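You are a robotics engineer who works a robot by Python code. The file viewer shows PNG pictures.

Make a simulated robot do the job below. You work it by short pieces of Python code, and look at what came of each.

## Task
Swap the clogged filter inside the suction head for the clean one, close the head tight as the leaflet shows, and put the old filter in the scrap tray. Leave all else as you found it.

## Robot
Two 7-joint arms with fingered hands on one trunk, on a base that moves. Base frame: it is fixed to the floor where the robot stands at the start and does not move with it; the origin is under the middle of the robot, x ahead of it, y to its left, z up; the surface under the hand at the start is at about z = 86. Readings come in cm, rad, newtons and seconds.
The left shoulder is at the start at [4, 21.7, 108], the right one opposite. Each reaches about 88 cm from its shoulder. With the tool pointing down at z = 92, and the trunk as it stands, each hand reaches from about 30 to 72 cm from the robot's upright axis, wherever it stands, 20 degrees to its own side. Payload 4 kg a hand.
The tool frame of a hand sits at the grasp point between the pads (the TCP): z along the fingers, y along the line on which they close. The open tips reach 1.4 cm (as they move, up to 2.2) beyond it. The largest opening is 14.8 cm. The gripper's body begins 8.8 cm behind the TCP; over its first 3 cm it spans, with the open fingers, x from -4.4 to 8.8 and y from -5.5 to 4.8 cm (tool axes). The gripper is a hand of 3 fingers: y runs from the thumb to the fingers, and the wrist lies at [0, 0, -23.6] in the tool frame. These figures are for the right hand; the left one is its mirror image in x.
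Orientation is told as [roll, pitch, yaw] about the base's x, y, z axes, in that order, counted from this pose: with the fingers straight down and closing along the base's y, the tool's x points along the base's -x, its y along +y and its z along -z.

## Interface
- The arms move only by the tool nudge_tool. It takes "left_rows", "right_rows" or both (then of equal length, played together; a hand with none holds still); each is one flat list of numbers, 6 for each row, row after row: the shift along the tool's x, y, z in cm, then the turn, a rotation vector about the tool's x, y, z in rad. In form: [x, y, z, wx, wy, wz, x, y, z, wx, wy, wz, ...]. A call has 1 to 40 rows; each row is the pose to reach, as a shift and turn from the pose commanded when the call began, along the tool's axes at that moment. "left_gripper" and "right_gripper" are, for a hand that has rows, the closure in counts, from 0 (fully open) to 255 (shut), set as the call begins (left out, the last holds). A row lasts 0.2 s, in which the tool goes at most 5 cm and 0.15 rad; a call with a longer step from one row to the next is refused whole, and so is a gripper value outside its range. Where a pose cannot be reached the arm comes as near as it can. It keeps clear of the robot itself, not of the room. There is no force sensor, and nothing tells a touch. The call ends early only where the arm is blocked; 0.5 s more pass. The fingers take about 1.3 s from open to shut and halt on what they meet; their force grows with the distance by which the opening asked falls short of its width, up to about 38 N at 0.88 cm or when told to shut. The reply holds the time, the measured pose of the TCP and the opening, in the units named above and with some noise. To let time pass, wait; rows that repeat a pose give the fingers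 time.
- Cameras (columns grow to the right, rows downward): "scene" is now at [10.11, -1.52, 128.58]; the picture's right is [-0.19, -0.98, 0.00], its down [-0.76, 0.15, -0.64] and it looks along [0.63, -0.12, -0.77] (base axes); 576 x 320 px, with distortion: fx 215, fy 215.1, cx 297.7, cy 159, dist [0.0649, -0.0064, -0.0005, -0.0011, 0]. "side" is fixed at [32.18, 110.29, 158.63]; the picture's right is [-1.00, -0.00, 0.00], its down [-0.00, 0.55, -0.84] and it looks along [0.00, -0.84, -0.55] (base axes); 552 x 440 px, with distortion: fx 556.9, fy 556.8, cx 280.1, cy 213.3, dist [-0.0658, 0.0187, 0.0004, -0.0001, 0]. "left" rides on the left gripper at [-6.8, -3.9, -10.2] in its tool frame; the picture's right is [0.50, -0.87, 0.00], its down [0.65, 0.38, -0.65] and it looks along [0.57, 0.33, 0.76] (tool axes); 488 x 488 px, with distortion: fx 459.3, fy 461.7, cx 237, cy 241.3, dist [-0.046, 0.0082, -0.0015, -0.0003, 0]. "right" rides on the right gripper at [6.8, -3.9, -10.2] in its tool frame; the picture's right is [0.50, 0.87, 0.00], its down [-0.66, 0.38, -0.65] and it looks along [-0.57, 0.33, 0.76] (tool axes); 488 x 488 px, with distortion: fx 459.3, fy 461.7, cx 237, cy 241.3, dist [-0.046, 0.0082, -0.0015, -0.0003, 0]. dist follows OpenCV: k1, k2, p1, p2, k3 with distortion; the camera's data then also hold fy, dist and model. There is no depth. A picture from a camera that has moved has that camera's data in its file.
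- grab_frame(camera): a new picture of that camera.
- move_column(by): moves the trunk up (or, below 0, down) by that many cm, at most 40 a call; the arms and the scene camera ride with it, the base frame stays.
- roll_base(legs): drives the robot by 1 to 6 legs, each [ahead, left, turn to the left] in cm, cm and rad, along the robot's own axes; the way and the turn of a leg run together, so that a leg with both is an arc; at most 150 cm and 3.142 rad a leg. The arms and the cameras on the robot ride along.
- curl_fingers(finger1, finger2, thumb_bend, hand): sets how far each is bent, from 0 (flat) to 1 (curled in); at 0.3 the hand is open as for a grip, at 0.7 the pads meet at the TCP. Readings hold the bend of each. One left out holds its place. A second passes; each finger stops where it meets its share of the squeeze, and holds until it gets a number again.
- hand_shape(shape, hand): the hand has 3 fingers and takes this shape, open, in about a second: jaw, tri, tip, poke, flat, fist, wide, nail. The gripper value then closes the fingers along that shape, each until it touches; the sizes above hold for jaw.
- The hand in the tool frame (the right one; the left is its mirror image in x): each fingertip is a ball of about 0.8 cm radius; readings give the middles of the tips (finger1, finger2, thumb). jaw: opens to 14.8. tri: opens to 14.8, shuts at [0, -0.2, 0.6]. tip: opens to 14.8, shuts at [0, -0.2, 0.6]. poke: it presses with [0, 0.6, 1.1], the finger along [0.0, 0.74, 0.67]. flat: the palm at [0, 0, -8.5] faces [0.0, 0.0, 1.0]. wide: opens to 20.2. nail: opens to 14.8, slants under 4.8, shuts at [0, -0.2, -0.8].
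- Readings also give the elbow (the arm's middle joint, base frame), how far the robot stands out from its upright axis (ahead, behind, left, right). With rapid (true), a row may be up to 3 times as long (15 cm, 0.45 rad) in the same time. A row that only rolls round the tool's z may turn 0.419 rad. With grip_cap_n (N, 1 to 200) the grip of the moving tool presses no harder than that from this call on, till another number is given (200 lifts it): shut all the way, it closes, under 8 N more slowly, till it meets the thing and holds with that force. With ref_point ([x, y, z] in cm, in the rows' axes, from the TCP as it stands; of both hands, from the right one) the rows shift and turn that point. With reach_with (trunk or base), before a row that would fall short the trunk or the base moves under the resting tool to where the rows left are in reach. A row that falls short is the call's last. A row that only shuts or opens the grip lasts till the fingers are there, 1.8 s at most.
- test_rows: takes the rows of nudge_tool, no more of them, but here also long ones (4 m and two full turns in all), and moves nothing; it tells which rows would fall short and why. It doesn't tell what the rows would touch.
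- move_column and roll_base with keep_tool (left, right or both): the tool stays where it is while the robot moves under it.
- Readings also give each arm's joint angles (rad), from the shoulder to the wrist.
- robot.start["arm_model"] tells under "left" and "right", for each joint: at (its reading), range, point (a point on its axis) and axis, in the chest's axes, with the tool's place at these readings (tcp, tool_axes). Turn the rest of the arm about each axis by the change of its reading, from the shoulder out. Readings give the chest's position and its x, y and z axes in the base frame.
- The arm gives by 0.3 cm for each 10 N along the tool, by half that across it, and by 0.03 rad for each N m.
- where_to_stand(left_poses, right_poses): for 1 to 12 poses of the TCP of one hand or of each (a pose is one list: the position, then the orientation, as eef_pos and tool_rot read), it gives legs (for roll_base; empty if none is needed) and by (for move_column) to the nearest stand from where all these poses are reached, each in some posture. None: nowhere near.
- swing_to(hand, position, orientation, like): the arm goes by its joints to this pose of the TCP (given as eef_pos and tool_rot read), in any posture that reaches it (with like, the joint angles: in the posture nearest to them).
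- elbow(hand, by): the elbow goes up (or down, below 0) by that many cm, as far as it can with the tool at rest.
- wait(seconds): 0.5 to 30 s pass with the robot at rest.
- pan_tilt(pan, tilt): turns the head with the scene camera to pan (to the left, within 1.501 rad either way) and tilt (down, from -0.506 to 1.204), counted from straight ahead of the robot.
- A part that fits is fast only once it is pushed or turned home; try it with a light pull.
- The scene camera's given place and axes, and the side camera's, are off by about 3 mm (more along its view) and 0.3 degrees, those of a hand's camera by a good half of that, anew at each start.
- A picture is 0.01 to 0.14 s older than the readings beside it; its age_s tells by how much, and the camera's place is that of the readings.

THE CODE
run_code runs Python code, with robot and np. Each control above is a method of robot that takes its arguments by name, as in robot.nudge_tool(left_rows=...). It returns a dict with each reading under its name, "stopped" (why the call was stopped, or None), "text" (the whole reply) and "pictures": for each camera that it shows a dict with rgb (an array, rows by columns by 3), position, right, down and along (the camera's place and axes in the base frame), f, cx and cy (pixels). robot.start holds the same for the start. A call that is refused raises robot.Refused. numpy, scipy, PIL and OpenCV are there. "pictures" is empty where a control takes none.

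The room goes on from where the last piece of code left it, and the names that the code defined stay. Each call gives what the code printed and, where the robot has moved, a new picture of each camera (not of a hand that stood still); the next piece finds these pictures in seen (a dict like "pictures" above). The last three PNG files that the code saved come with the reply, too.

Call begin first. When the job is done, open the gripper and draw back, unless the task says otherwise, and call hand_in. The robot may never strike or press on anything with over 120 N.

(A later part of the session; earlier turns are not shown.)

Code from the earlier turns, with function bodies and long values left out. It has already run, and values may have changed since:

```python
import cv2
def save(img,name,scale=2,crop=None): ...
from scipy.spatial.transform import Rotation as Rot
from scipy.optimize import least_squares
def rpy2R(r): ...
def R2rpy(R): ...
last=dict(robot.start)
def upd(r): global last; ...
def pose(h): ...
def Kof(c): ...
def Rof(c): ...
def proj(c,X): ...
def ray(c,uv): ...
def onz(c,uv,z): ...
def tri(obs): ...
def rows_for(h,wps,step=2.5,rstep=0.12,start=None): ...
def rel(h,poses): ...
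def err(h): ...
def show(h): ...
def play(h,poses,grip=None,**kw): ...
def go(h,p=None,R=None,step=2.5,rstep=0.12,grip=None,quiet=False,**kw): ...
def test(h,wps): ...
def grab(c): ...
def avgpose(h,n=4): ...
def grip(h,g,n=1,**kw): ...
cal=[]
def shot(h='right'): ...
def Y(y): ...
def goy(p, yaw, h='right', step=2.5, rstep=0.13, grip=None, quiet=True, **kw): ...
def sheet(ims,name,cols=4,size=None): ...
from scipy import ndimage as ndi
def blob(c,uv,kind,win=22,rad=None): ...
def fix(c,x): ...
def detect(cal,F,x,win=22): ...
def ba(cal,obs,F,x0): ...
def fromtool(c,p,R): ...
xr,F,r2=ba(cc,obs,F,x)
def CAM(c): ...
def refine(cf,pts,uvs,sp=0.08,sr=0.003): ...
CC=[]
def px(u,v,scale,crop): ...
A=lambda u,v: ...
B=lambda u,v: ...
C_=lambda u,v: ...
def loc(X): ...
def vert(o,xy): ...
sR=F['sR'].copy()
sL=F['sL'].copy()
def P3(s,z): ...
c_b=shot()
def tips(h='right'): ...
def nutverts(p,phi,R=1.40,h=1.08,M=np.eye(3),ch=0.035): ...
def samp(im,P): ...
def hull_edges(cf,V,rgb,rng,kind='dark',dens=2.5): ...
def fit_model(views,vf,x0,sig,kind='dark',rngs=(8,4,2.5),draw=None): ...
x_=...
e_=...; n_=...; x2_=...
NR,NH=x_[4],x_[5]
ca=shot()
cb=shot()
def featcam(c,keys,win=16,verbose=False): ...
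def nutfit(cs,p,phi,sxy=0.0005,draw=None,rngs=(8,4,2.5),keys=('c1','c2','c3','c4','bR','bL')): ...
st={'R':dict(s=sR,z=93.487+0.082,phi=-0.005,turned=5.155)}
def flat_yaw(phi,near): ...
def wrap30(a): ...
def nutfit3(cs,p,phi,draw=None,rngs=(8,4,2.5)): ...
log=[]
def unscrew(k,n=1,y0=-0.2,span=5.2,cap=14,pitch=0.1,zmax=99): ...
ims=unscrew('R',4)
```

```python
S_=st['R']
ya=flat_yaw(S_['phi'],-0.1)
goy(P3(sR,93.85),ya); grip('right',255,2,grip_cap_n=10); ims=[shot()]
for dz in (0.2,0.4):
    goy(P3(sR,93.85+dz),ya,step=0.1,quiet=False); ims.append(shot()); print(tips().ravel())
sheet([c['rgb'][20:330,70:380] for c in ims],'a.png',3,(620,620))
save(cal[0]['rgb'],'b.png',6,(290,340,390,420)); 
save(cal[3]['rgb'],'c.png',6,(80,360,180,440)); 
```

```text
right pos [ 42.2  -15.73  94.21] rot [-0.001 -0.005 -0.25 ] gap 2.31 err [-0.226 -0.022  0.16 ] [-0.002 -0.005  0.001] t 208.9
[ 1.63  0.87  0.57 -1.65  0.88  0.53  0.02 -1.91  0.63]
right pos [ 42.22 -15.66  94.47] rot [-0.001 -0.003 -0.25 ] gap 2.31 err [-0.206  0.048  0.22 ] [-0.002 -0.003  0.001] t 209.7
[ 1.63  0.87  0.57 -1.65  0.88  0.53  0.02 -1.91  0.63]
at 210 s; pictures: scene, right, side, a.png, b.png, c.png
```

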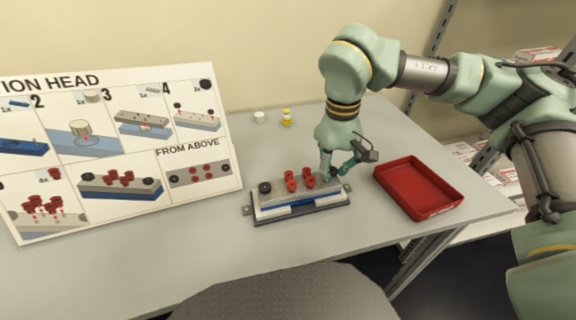

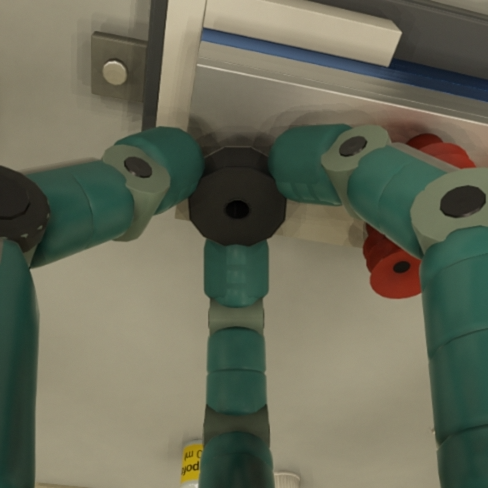

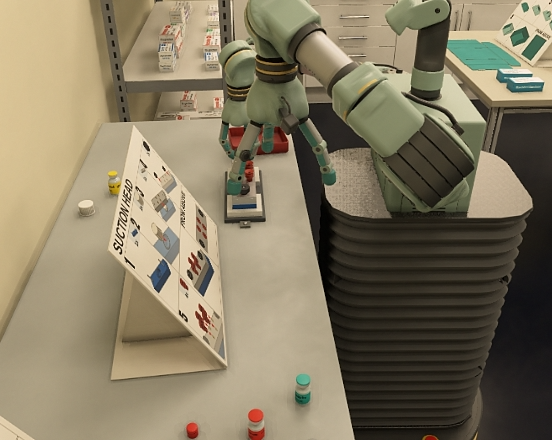

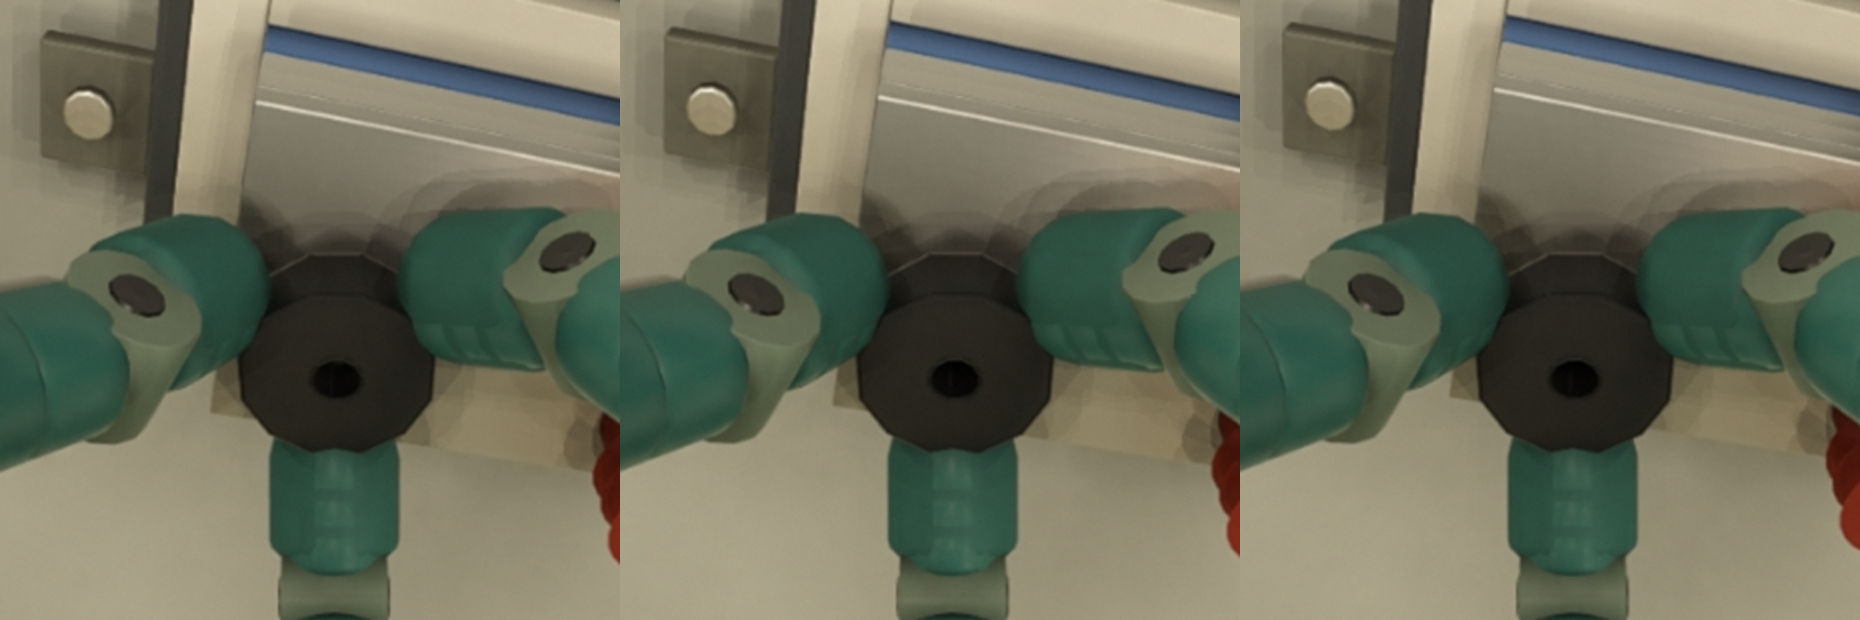

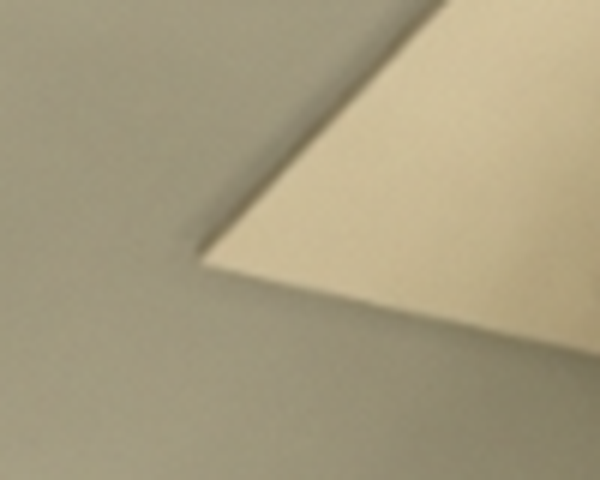

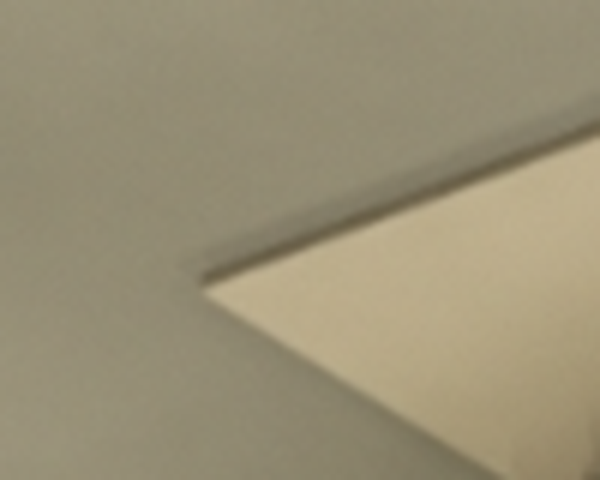

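```python
goy(P3(sR,96.5),ya,step=0.4,quiet=False); c=shot()
print(tri([(CC[0],px(200,263,6,(290,340))),(CC[3],px(200,291,6,(80,360))),(CC[17],(174,373))]))
goy(P3(sR,98)+[3,-1,0],ya,step=1.5); c2=shot()
sheet([c['rgb'],c2['rgb']],'a.png',2,(976,976))
save(cal[7]['rgb'],'b.png',10,(300,50,380,130)); save(cal[1]['rgb'],'c.png',10,(95,40,175,120))
```

```text
right pos [ 42.28 -15.65  96.62] rot [-0.001 -0.003 -0.25 ] gap 1.97 err [-0.146  0.058  0.12 ] [-0.002 -0.003  0.001] t 211.6
(array([66.752,  8.488, 86.095]), array([0.037, 0.007, 0.036]))
at 213 s; pictures: scene, right, side, a.png, b.png, c.png
```

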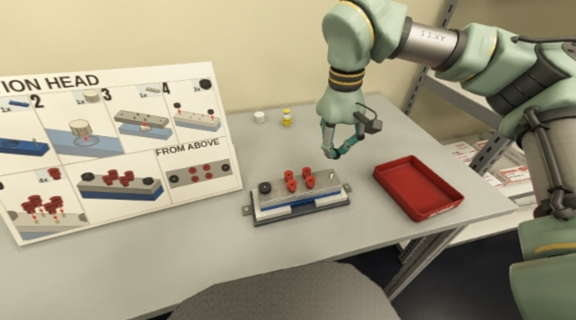

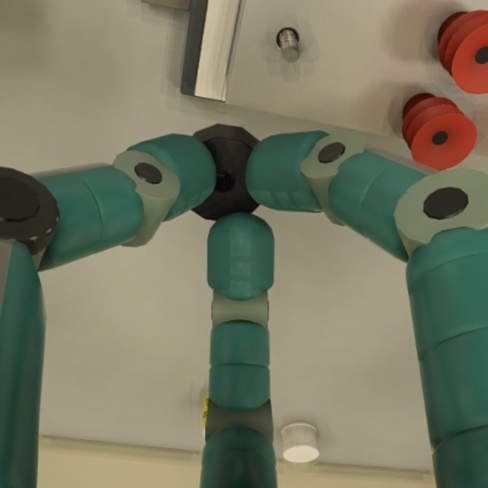

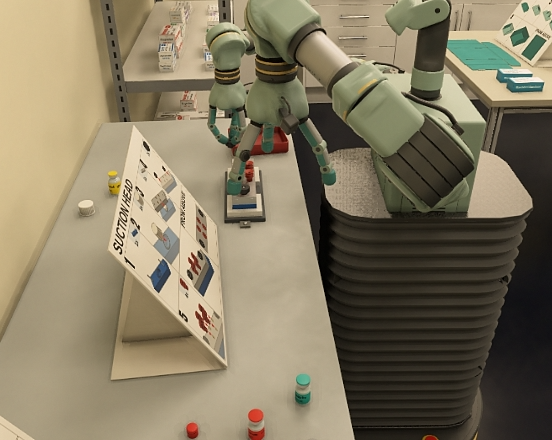

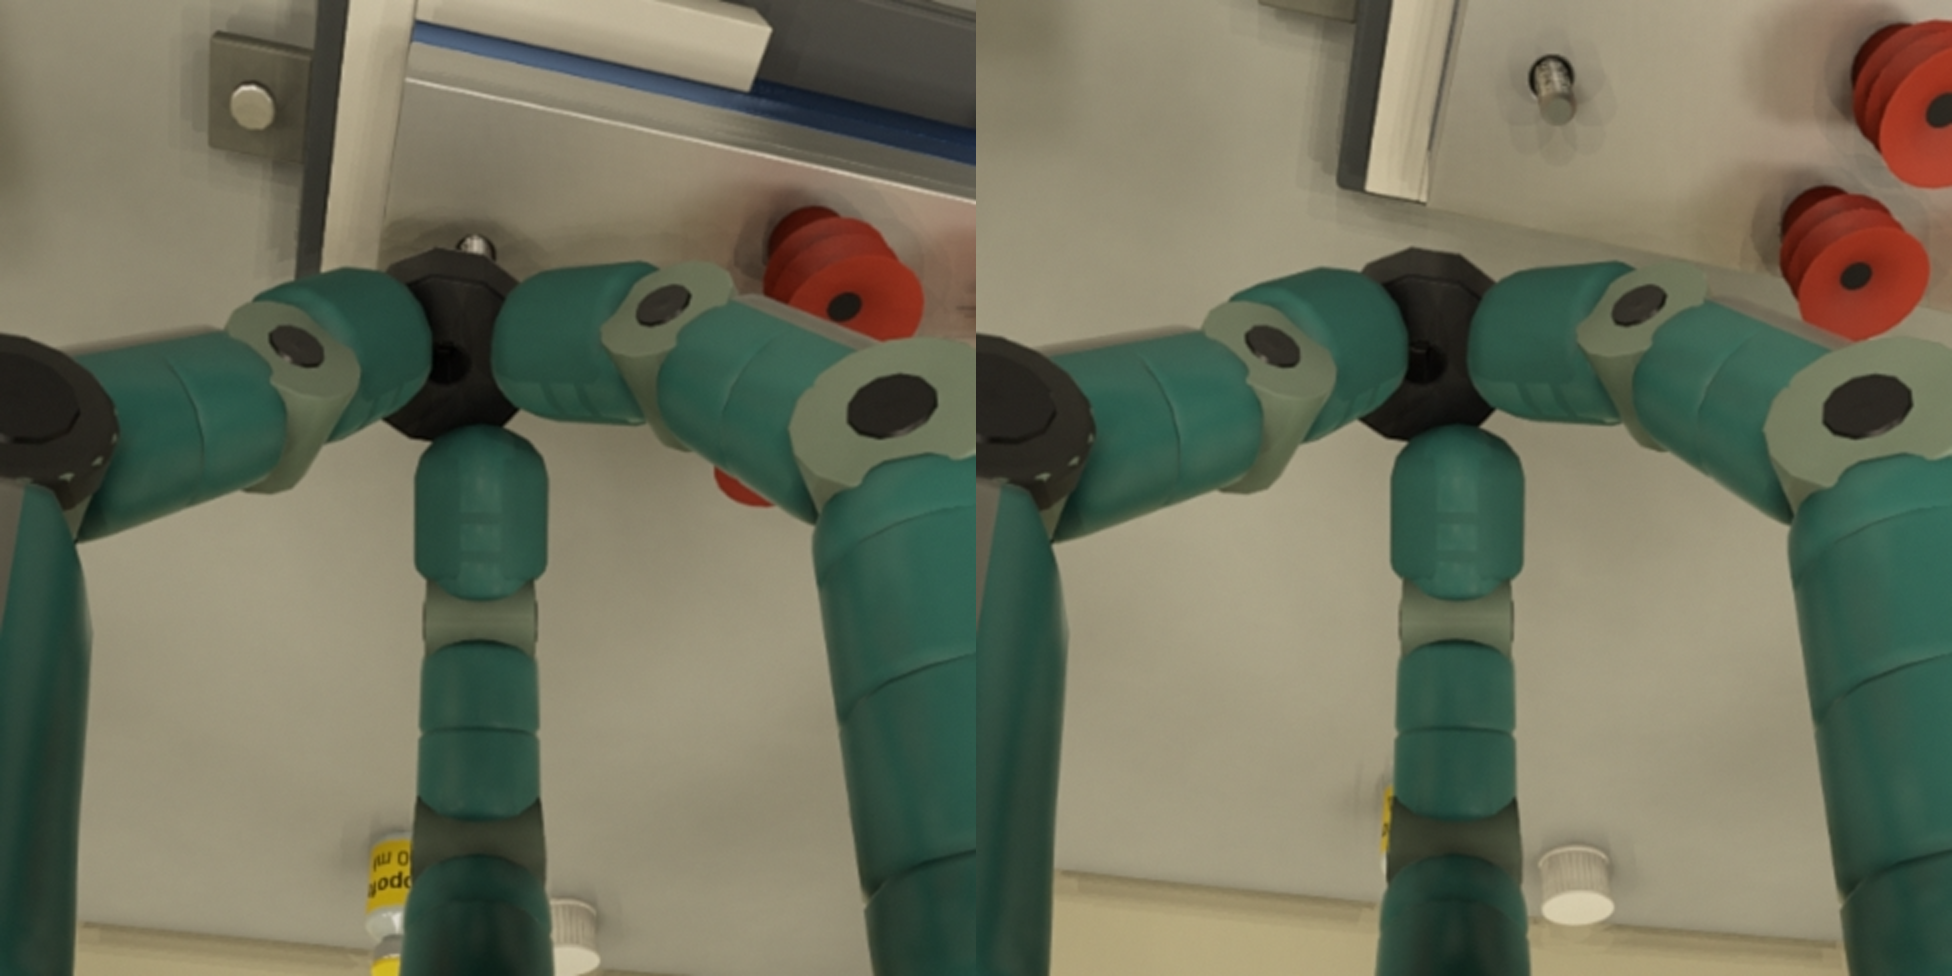

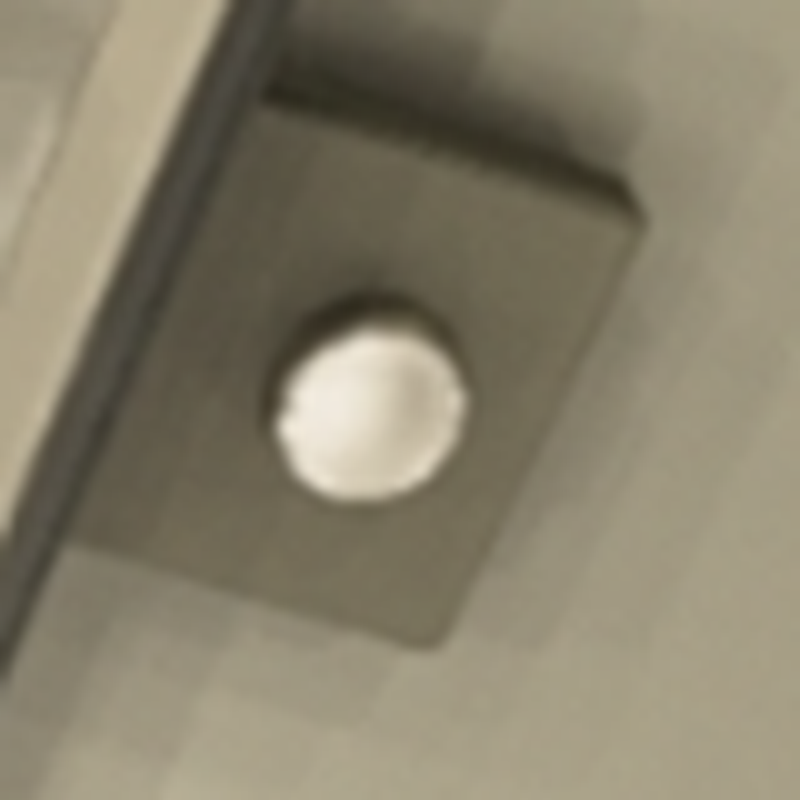

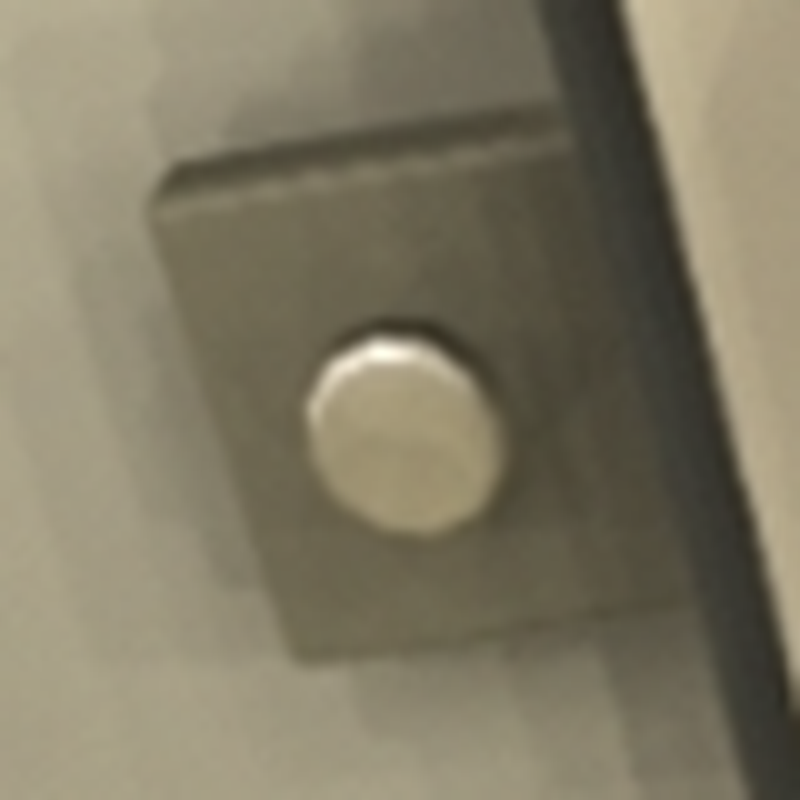

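```python
Bb=lambda u,v:(CC[7],px(u,v,10,(300,50))); Cb=lambda u,v:(CC[1],px(u,v,10,(95,40)))
X,e=tri([Bb(648,218),Cb(298,664)]); print(X,e,vert(Bb(622,175),X[:2]))
X,e=tri([Bb(437,652),Cb(148,207)]); print(X,e,vert(Cb(175,162),X[:2]))
print(tips(),last['right_bend'],last['right_finger_gap'])
def TC(c):
    # camera in the tool frame
    return fix(fromtool(c,np.zeros(3),np.eye(3)),xr)
im=c2['rgb'][110:240,160:290].astype(float); im=np.clip((im/255)**0.55*255,0,255).astype(np.uint8); save(im,'a.png',8)
im=ims[0]['rgb'][130:260,170:300].astype(float); im=np.clip((im/255)**0.55*255,0,255).astype(np.uint8); save(im,'b.png',8)
```

```text
[ 44.005 -21.418  86.554] [0.011 0.011] [ 44.005 -21.418  86.013]
[ 41.699 -21.587  86.592] [0.017 0.017] [ 41.706 -21.578  85.957]
[[ 1.18  0.53  0.44]
 [-1.11  0.76  0.39]
 [-0.03 -1.56  0.44]] [0.68, 0.68, 0.64] 1.96
at 213 s; pictures: a.png, b.png
```

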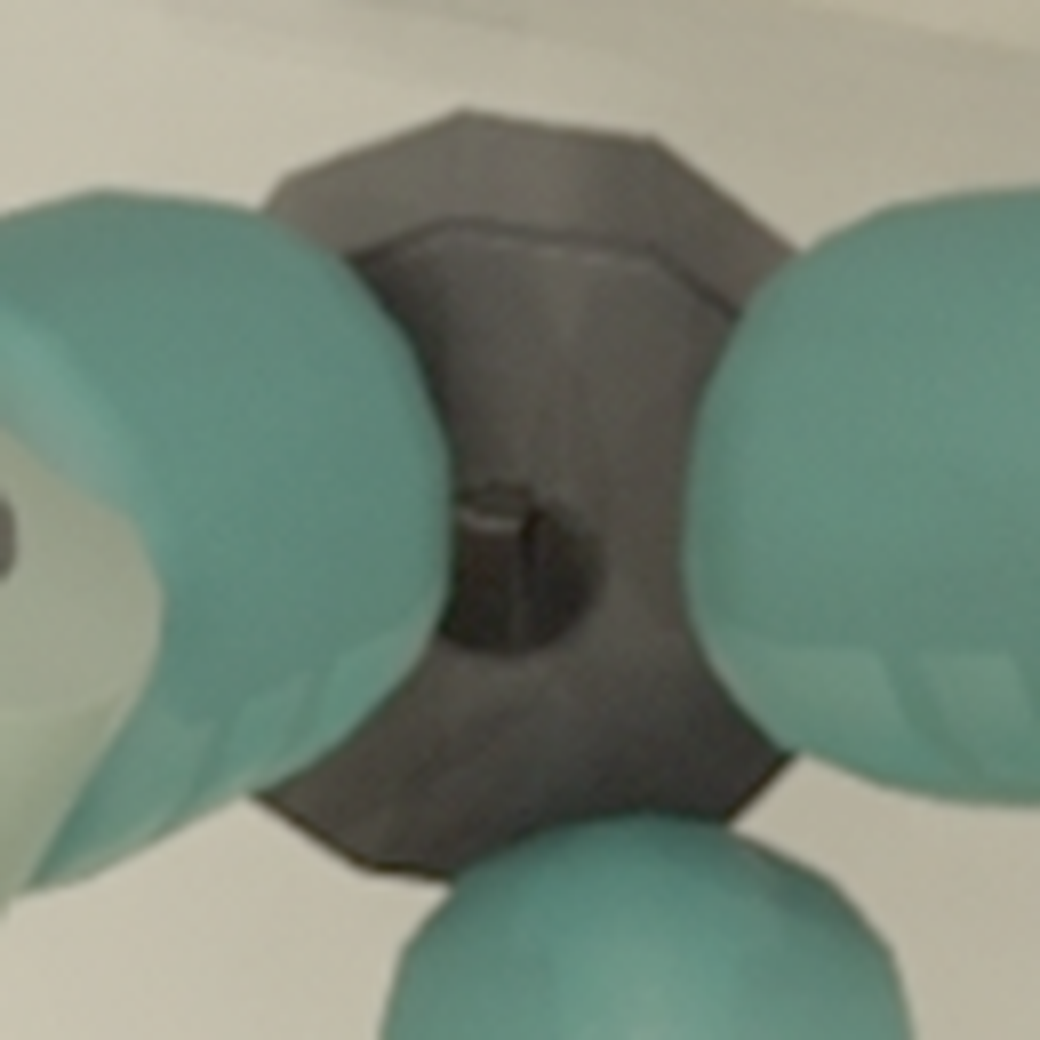

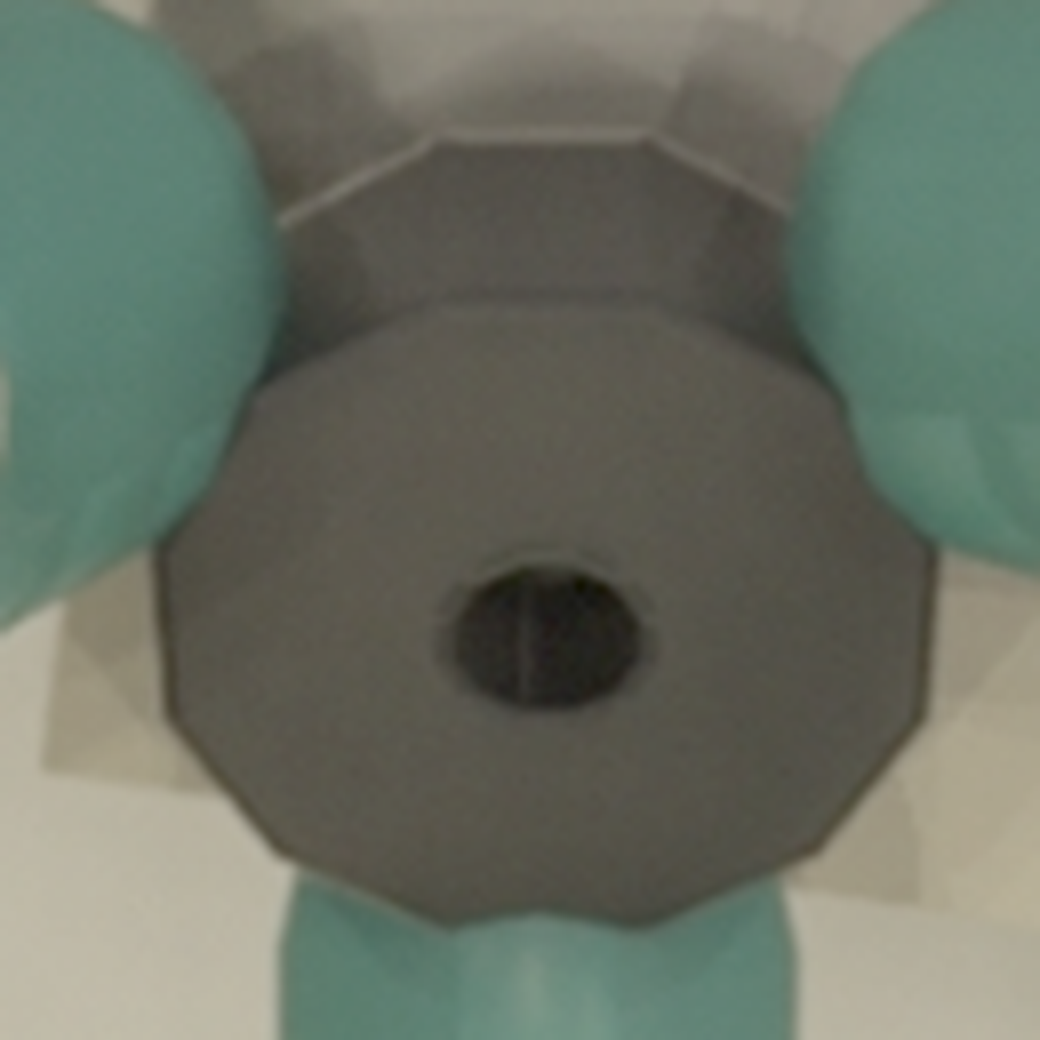

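```python
cf=CAM(c2); cf['rgb']=c2['rgb']
tp,tR=c2['cp'],c2['cR']
def nutpts(v,items):
    M=Rot.from_rotvec([v[4],v[5],0]).as_matrix(); out=[]
    for k,z in items:
        r=0 if k is None else NR; a=v[3]+(k or 0)*np.pi/6
        out.append(v[:3]+M@np.array([r*np.cos(a),r*np.sin(a),z]))
    return np.array(out)
camang=np.arctan2(*(cf['position']-tp)[1::-1])
best=None
for sg in (1,-1):
    items=[(-sg,-NH),(0,-NH),(sg,-NH),(0,-0.02),(sg,-0.02),(None,0),(-5*sg,-0.02)]
    uv=np.array([px(u,v,8,(160,110)) for u,v in [(280,185),(462,107),(655,137),(452,222),(653,252),(510,575),(360,868)]])
    s=least_squares(lambda v:(proj(cf,nutpts(v,items))-uv).ravel(),np.r_[tp-[0,0,.8],camang,0,0])
    print(sg,s.x[:3]-tp,s.x[3:],s.cost,s.fun)
    if best is None or s.cost<best.cost: best=s
xh,nn,ee=fit_model([cf],lambda v:nutverts(v[:3],v[3],NR,NH,Rot.from_rotvec([v[4],v[5],0]).as_matrix()),best.x,[.01,.01,.01,.01,.01,.01],draw='a.png',rngs=(3,2)); print(xh[:3]-tp,xh[3:],nn,ee)
```

```text
1 [ 0.467 -0.348 -1.98 ] [-6.192 -0.525  2.204] 5.36701240215772 [ 0.013 -0.868 -0.026  0.507 -0.13   0.297  1.655  0.411 -1.242 -0.065 -0.614 -1.665  0.351  1.375]
-1 [ 0.067 -0.443 -1.249] [-2.764  0.021 -0.12 ] 1.974203448782704 [ 0.759 -0.954 -0.181  0.392 -0.782  0.07   0.201 -0.031  0.294 -0.178 -0.915  0.439  0.629  0.271]
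[-0.003 -0.448 -1.141] [-2.764  0.016 -0.118] 43 0.251622448532427
at 213 s; pictures: a.png
```

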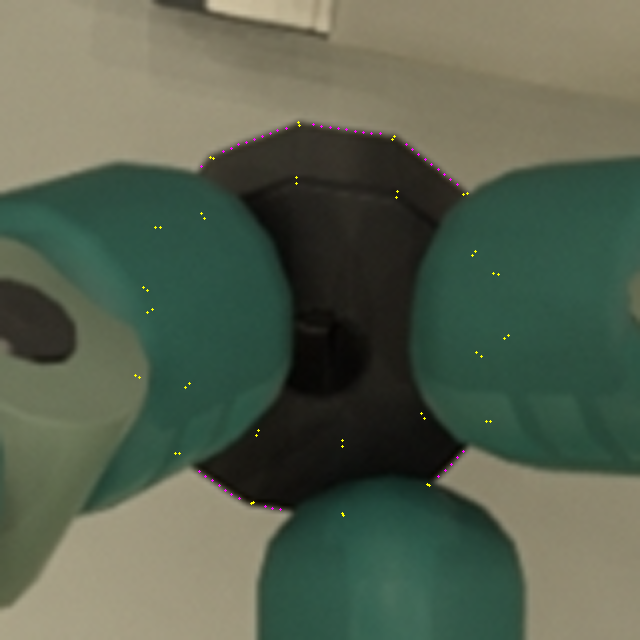

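```python
goy([52.5,-18,96],ya,step=0.7); c3=shot()
goy([52.5,-18,90],ya,step=0.7); c4=shot()
ims=[c3,c4]
for z in (89.3,89.1,88.9,88.7):
    goy([52.5,-18,z],ya,step=0.2,quiet=False); ims.append(shot())
sheet([c['rgb'][60:300,110:350] for c in ims],'a.png',3,(620,620))
```

```text
right pos [ 52.4  -17.89  89.43] rot [-0.001 -0.003 -0.25 ] gap 1.96 err [-0.1   0.11  0.13] [-0.002 -0.003  0.001] t 218.9
right pos [ 52.54 -18.04  89.36] rot [-0.001 -0.003 -0.25 ] gap 1.95 err [ 0.04 -0.04  0.26] [-0.002 -0.003  0.001] t 219.4
right pos [ 52.31 -17.98  89.1 ] rot [-0.001 -0.003 -0.25 ] gap 1.95 err [-0.19  0.02  0.2 ] [-0.002 -0.003  0.001] t 220.0
right pos [ 52.37 -17.94  89.  ] rot [-0.001 -0.003 -0.25 ] gap 1.96 err [-0.13  0.06  0.3 ] [-0.002 -0.003  0.001] t 220.5
at 221 s; pictures: scene, right, side, a.png
```

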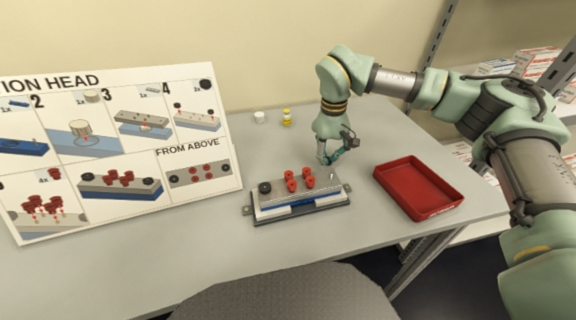

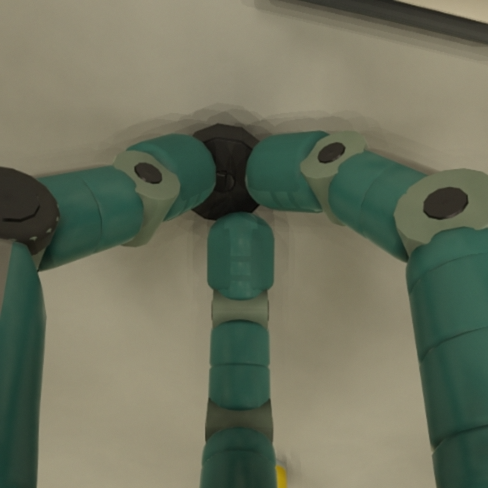

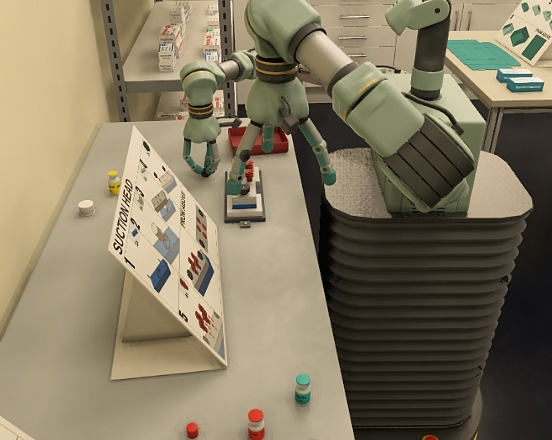

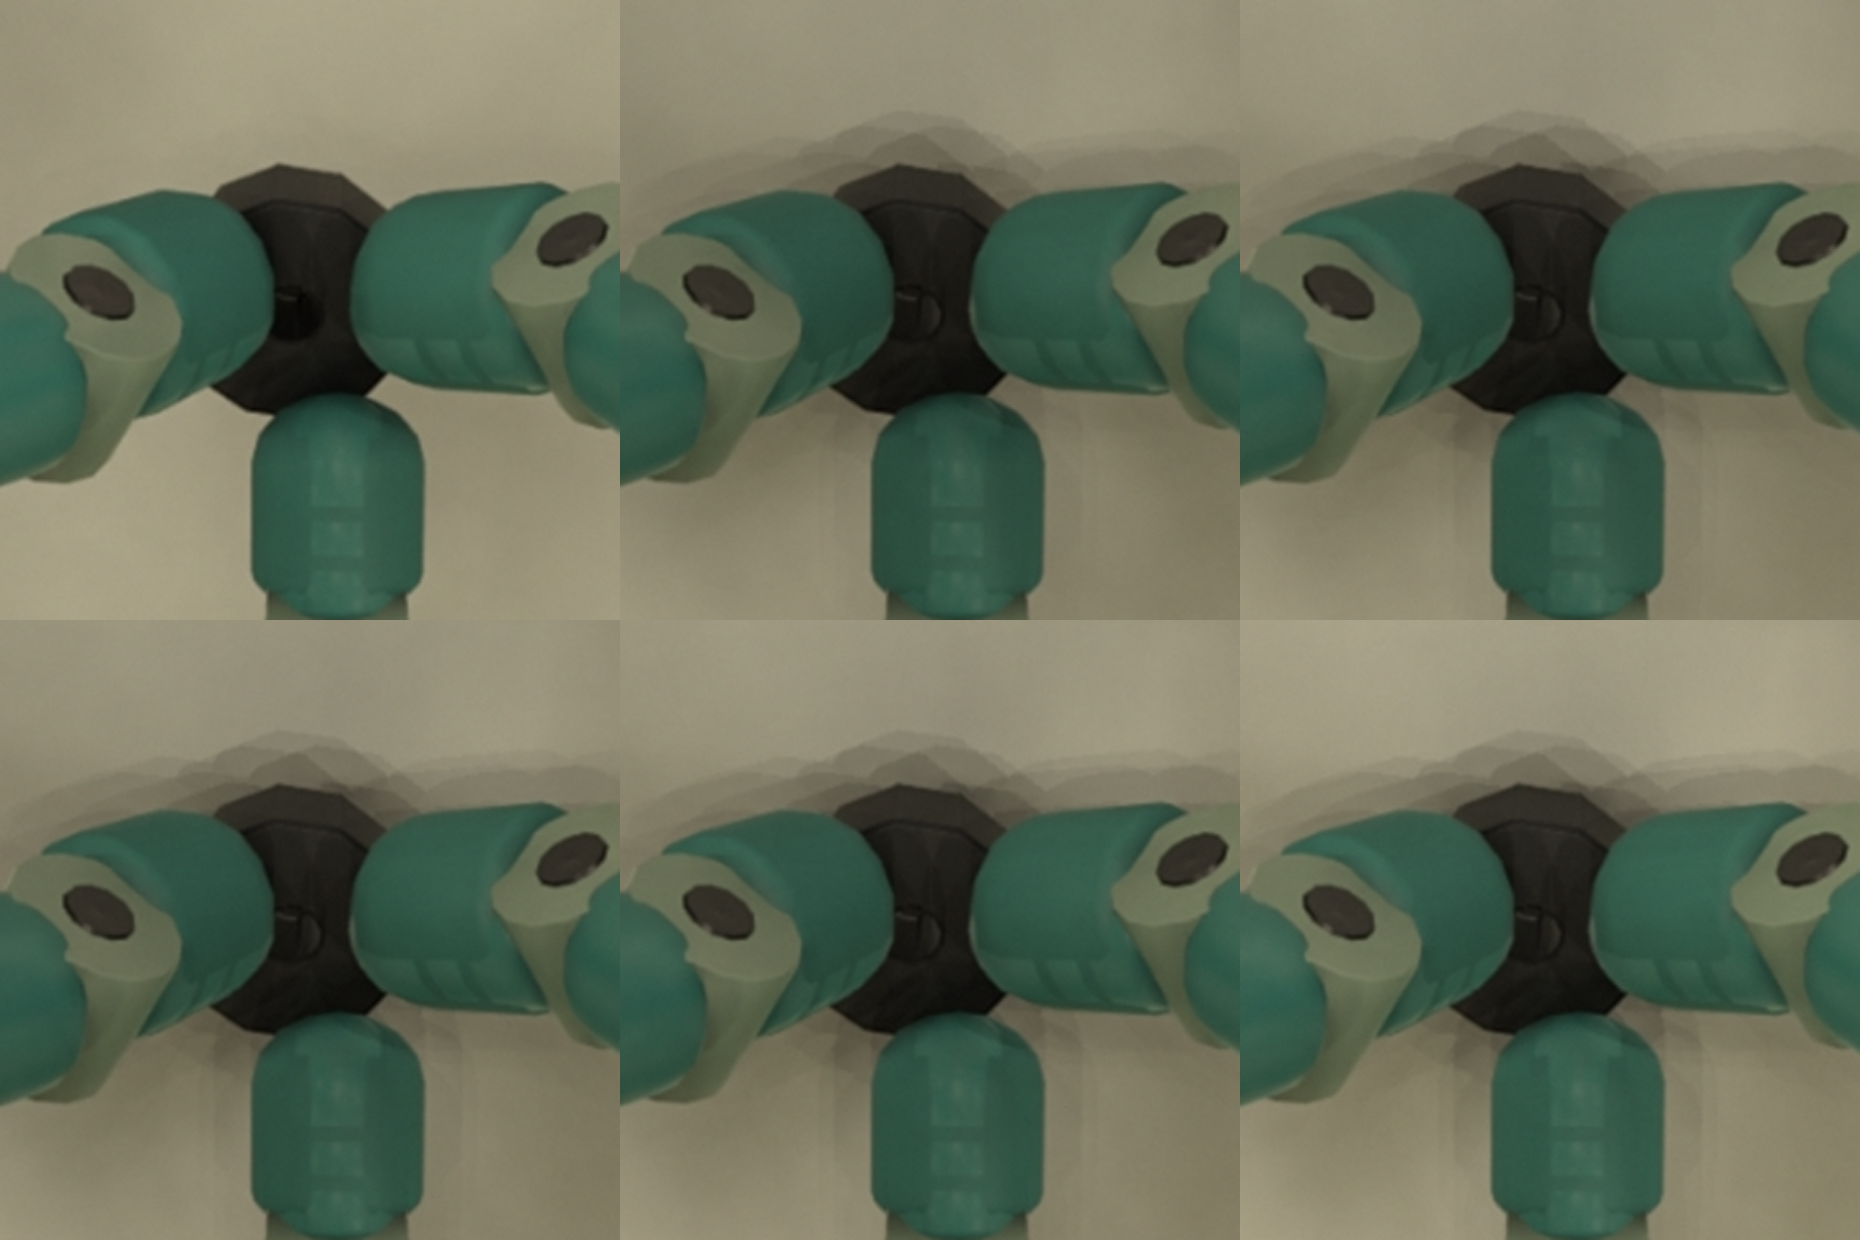

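```python
goy([52.5,-18,88.5],ya,step=0.2,quiet=False); c5=shot()
e=err('right')[0][2]
if e>0.3:
    goy([52.5,-18,88.75],ya,step=0.2,quiet=False)
    grip('right',175,4); ims=[c5,shot()]
    goy([52.5,-18,91],ya,step=0.7); ims.append(shot())
    goy(None,2.0,rstep=0.25); ims.append(shot())
    goy(None,4.0,rstep=0.25); ims.append(shot())
    sheet([c['rgb'][40:280,110:350] for c in ims],'a.png',3,(620,620))
    print(nutfit3(ims[2:],[52.5,-18.4,87.77],-2.76,rngs=(14,8,4,2.5),draw='b.png'))
```

```text
right pos [ 52.36 -17.95  89.  ] rot [-0.001 -0.005 -0.25 ] gap 1.96 err [-0.14  0.05  0.5 ] [-0.002 -0.005  0.001] t 220.9
right pos [ 52.34 -17.97  89.03] rot [-0.002 -0.003 -0.25 ] gap 1.95 err [-0.16  0.03  0.28] [-0.003 -0.002  0.001] t 221.8
(array([ 52.658, -18.438,  87.688,  -2.737]), 300, 0.4959468118784933)
at 229 s; pictures: scene, right, side, a.png, b.png
```

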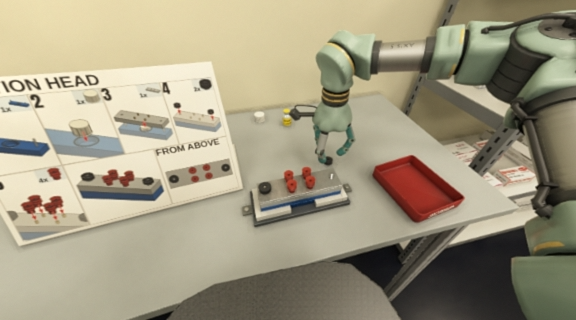

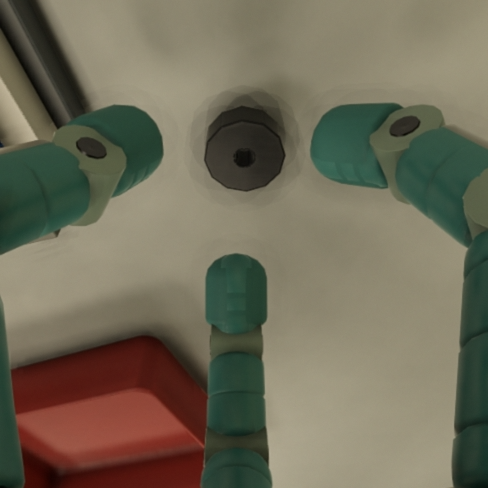

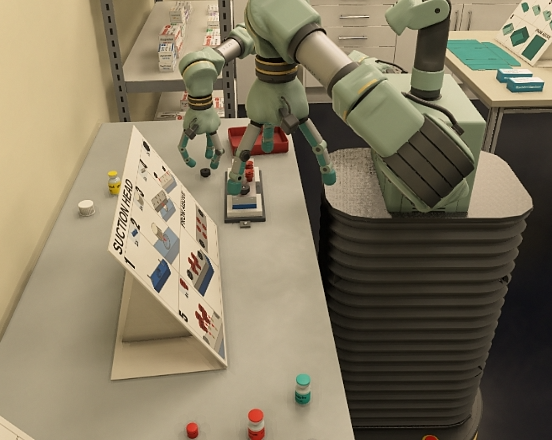

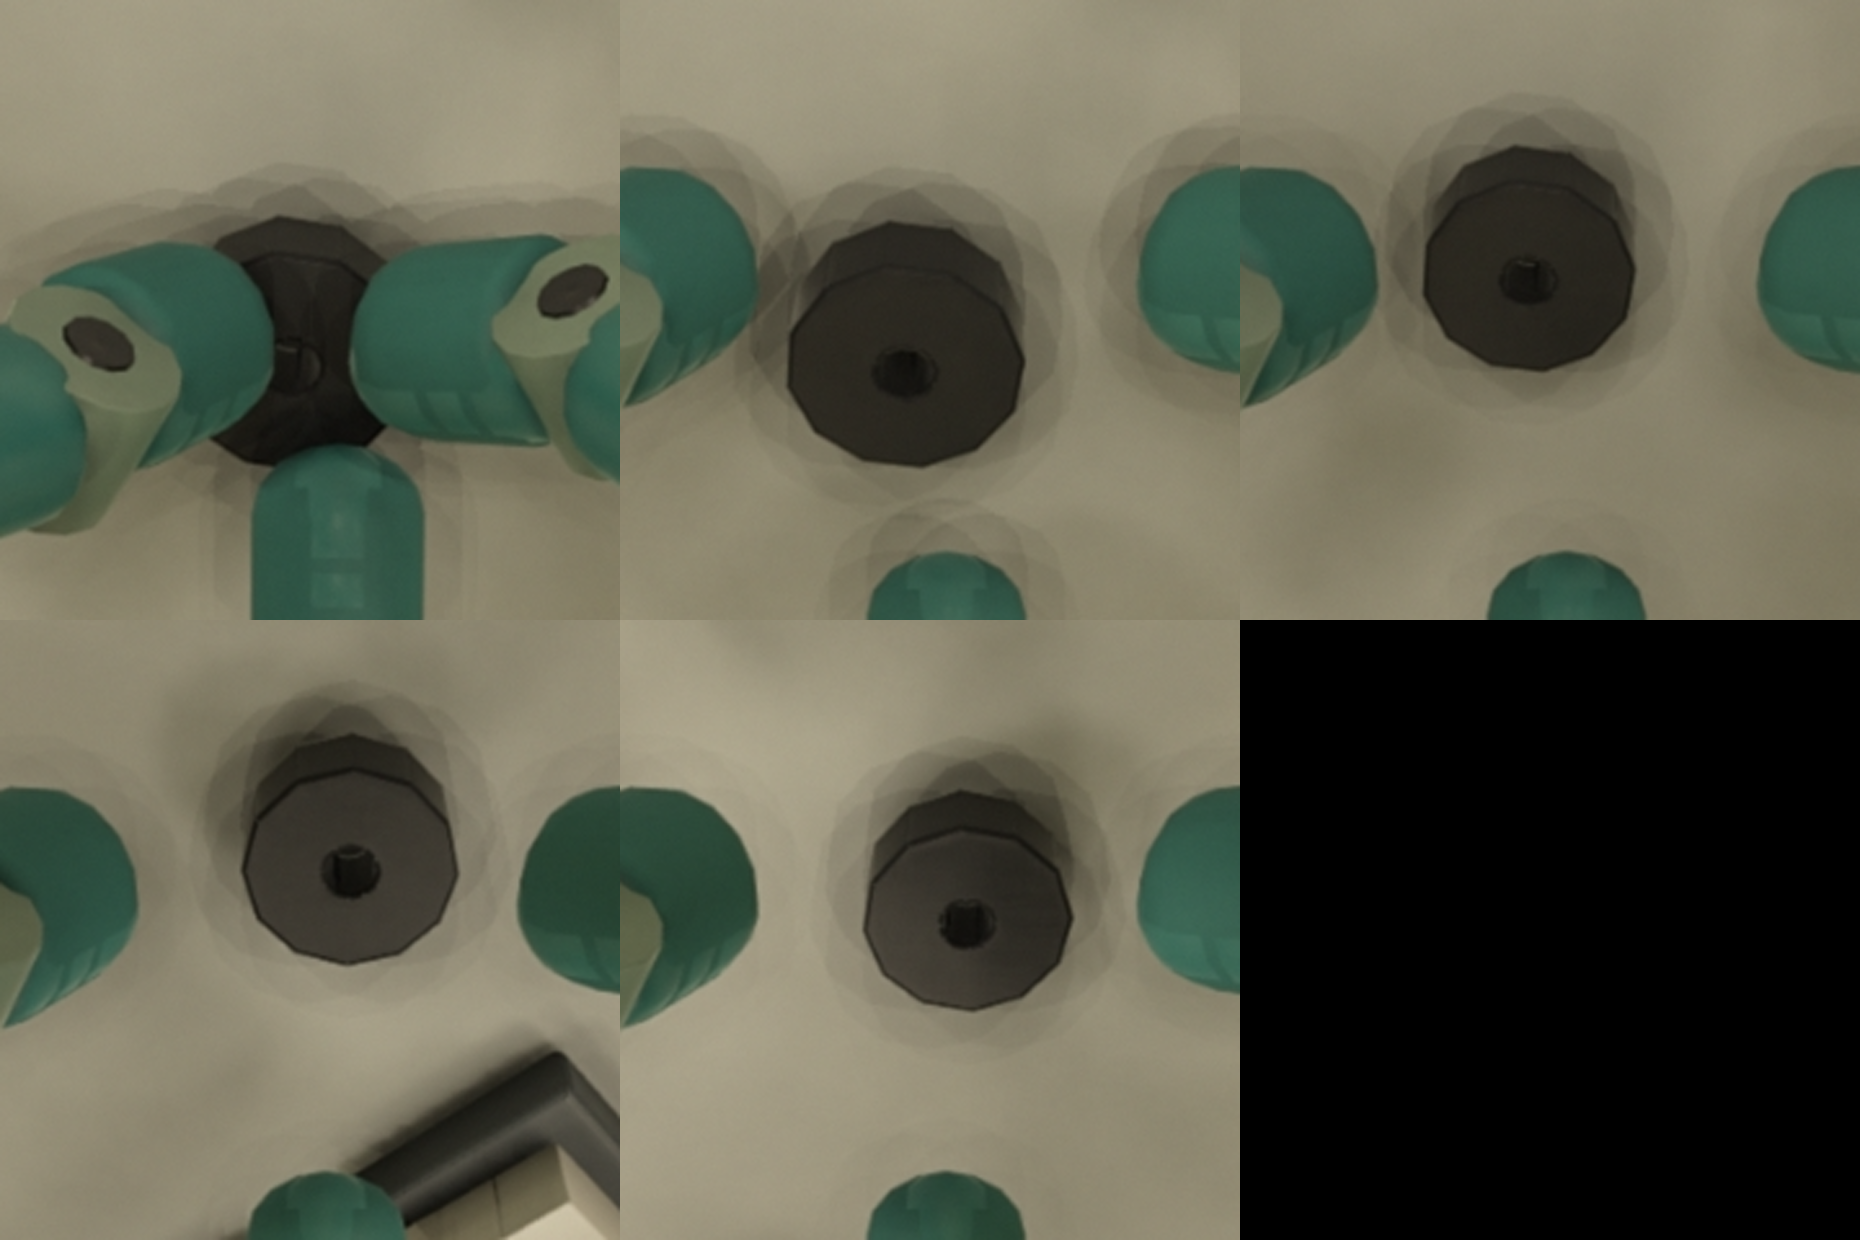

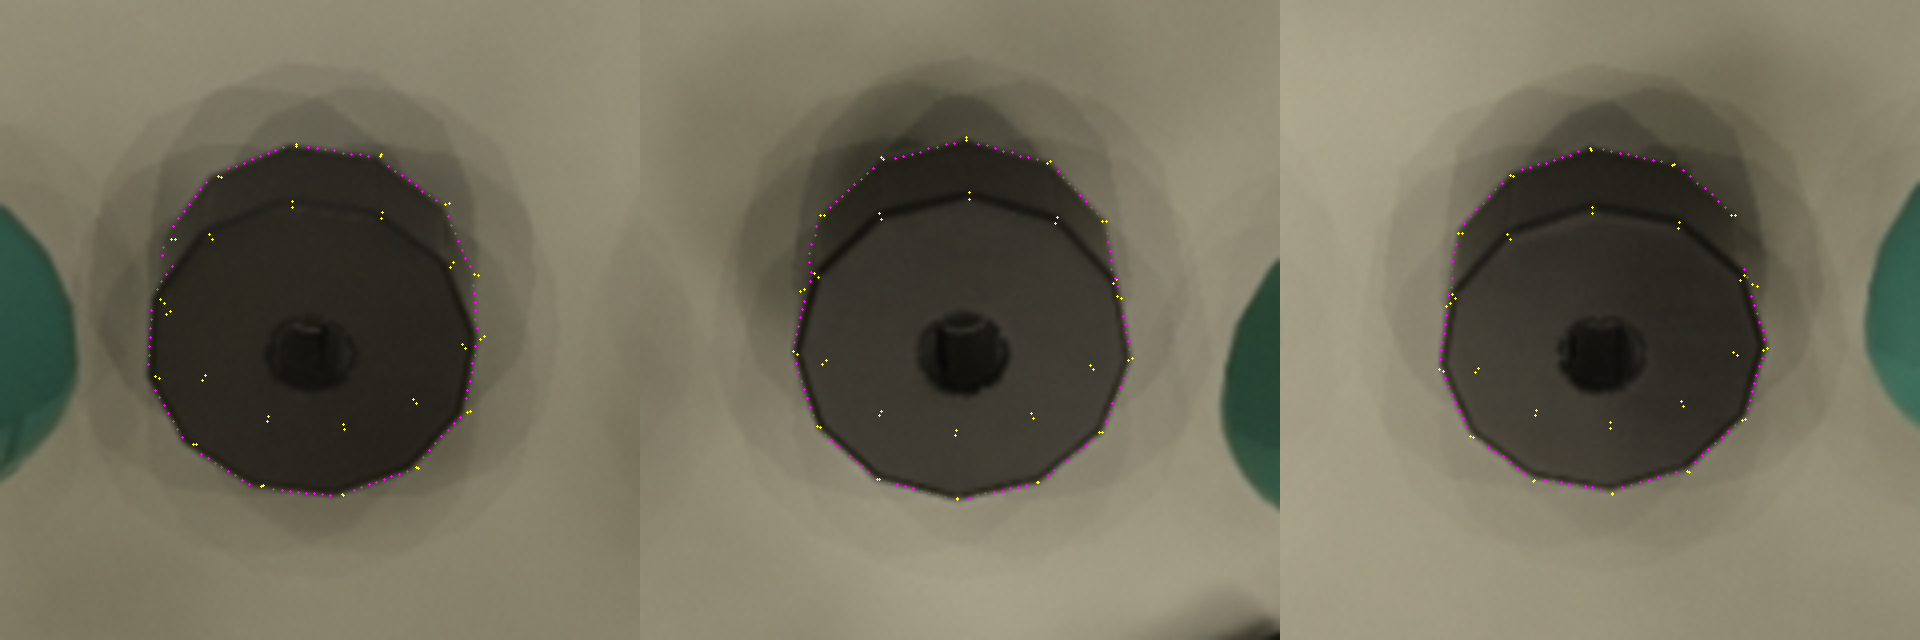

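```python
nutR_pos=np.array([52.658,-18.438,87.688]); nutR_phi=-2.737
goy([52.5,-18,99],3.0,step=2)
goy(P3(sL,99),-0.1,grip=185,rstep=0.14)
goy(P3(sL,95.3),-0.1,step=1); c=shot(); print(nutfit3([c],P3(sL,93.49),0.075))
goy(P3(sL,93.45),-0.188,step=0.5,quiet=False); print(last['right_joint angles'])
st['L']=dict(s=sL,z=93.43,phi=0.075,turned=0)
ims=unscrew('L',4,cap=20); sheet(ims,'a.png',4,(480,480))
```

```text
(array([41.274, -0.202, 93.507,  0.07 ]), 110, 0.05051431201531441)
right pos [41.21 -0.1  93.69] rot [-0.007  0.001 -0.182] gap 3.99 err [-0.068  0.074  0.24 ] [-0.007  0.002  0.006] t 239.8
[1.735, 0.253, -1.463, 1.873, -2.066, 2.051, 2.702]
L turns 0.82 z 93.416 vs pitch -0.153 slip -0.017 xy [-0.027 -0.085] fit 329 0.5 gap 2.24 2.18 err [-0.178  0.124  0.127] [-0.003 -0.002  0.004] t 255.5
L turns 1.65 z 93.470 vs pitch -0.182 slip -0.057 xy [-0.032 -0.064] fit 332 0.78 gap 2.19 2.18 err [-0.228 -0.096  0.162] [-0.007 -0.004  0.005] t 271.0
L turns 2.50 z 93.618 vs pitch -0.119 slip 0.031 xy [ 0.003 -0.023] fit 320 0.99 gap 2.36 2.32 err [-0.098 -0.106  0.123] [-0.004  0.002  0.002] t 286.6
unexpected
at 287 s; pictures: scene, right, side, a.png
```

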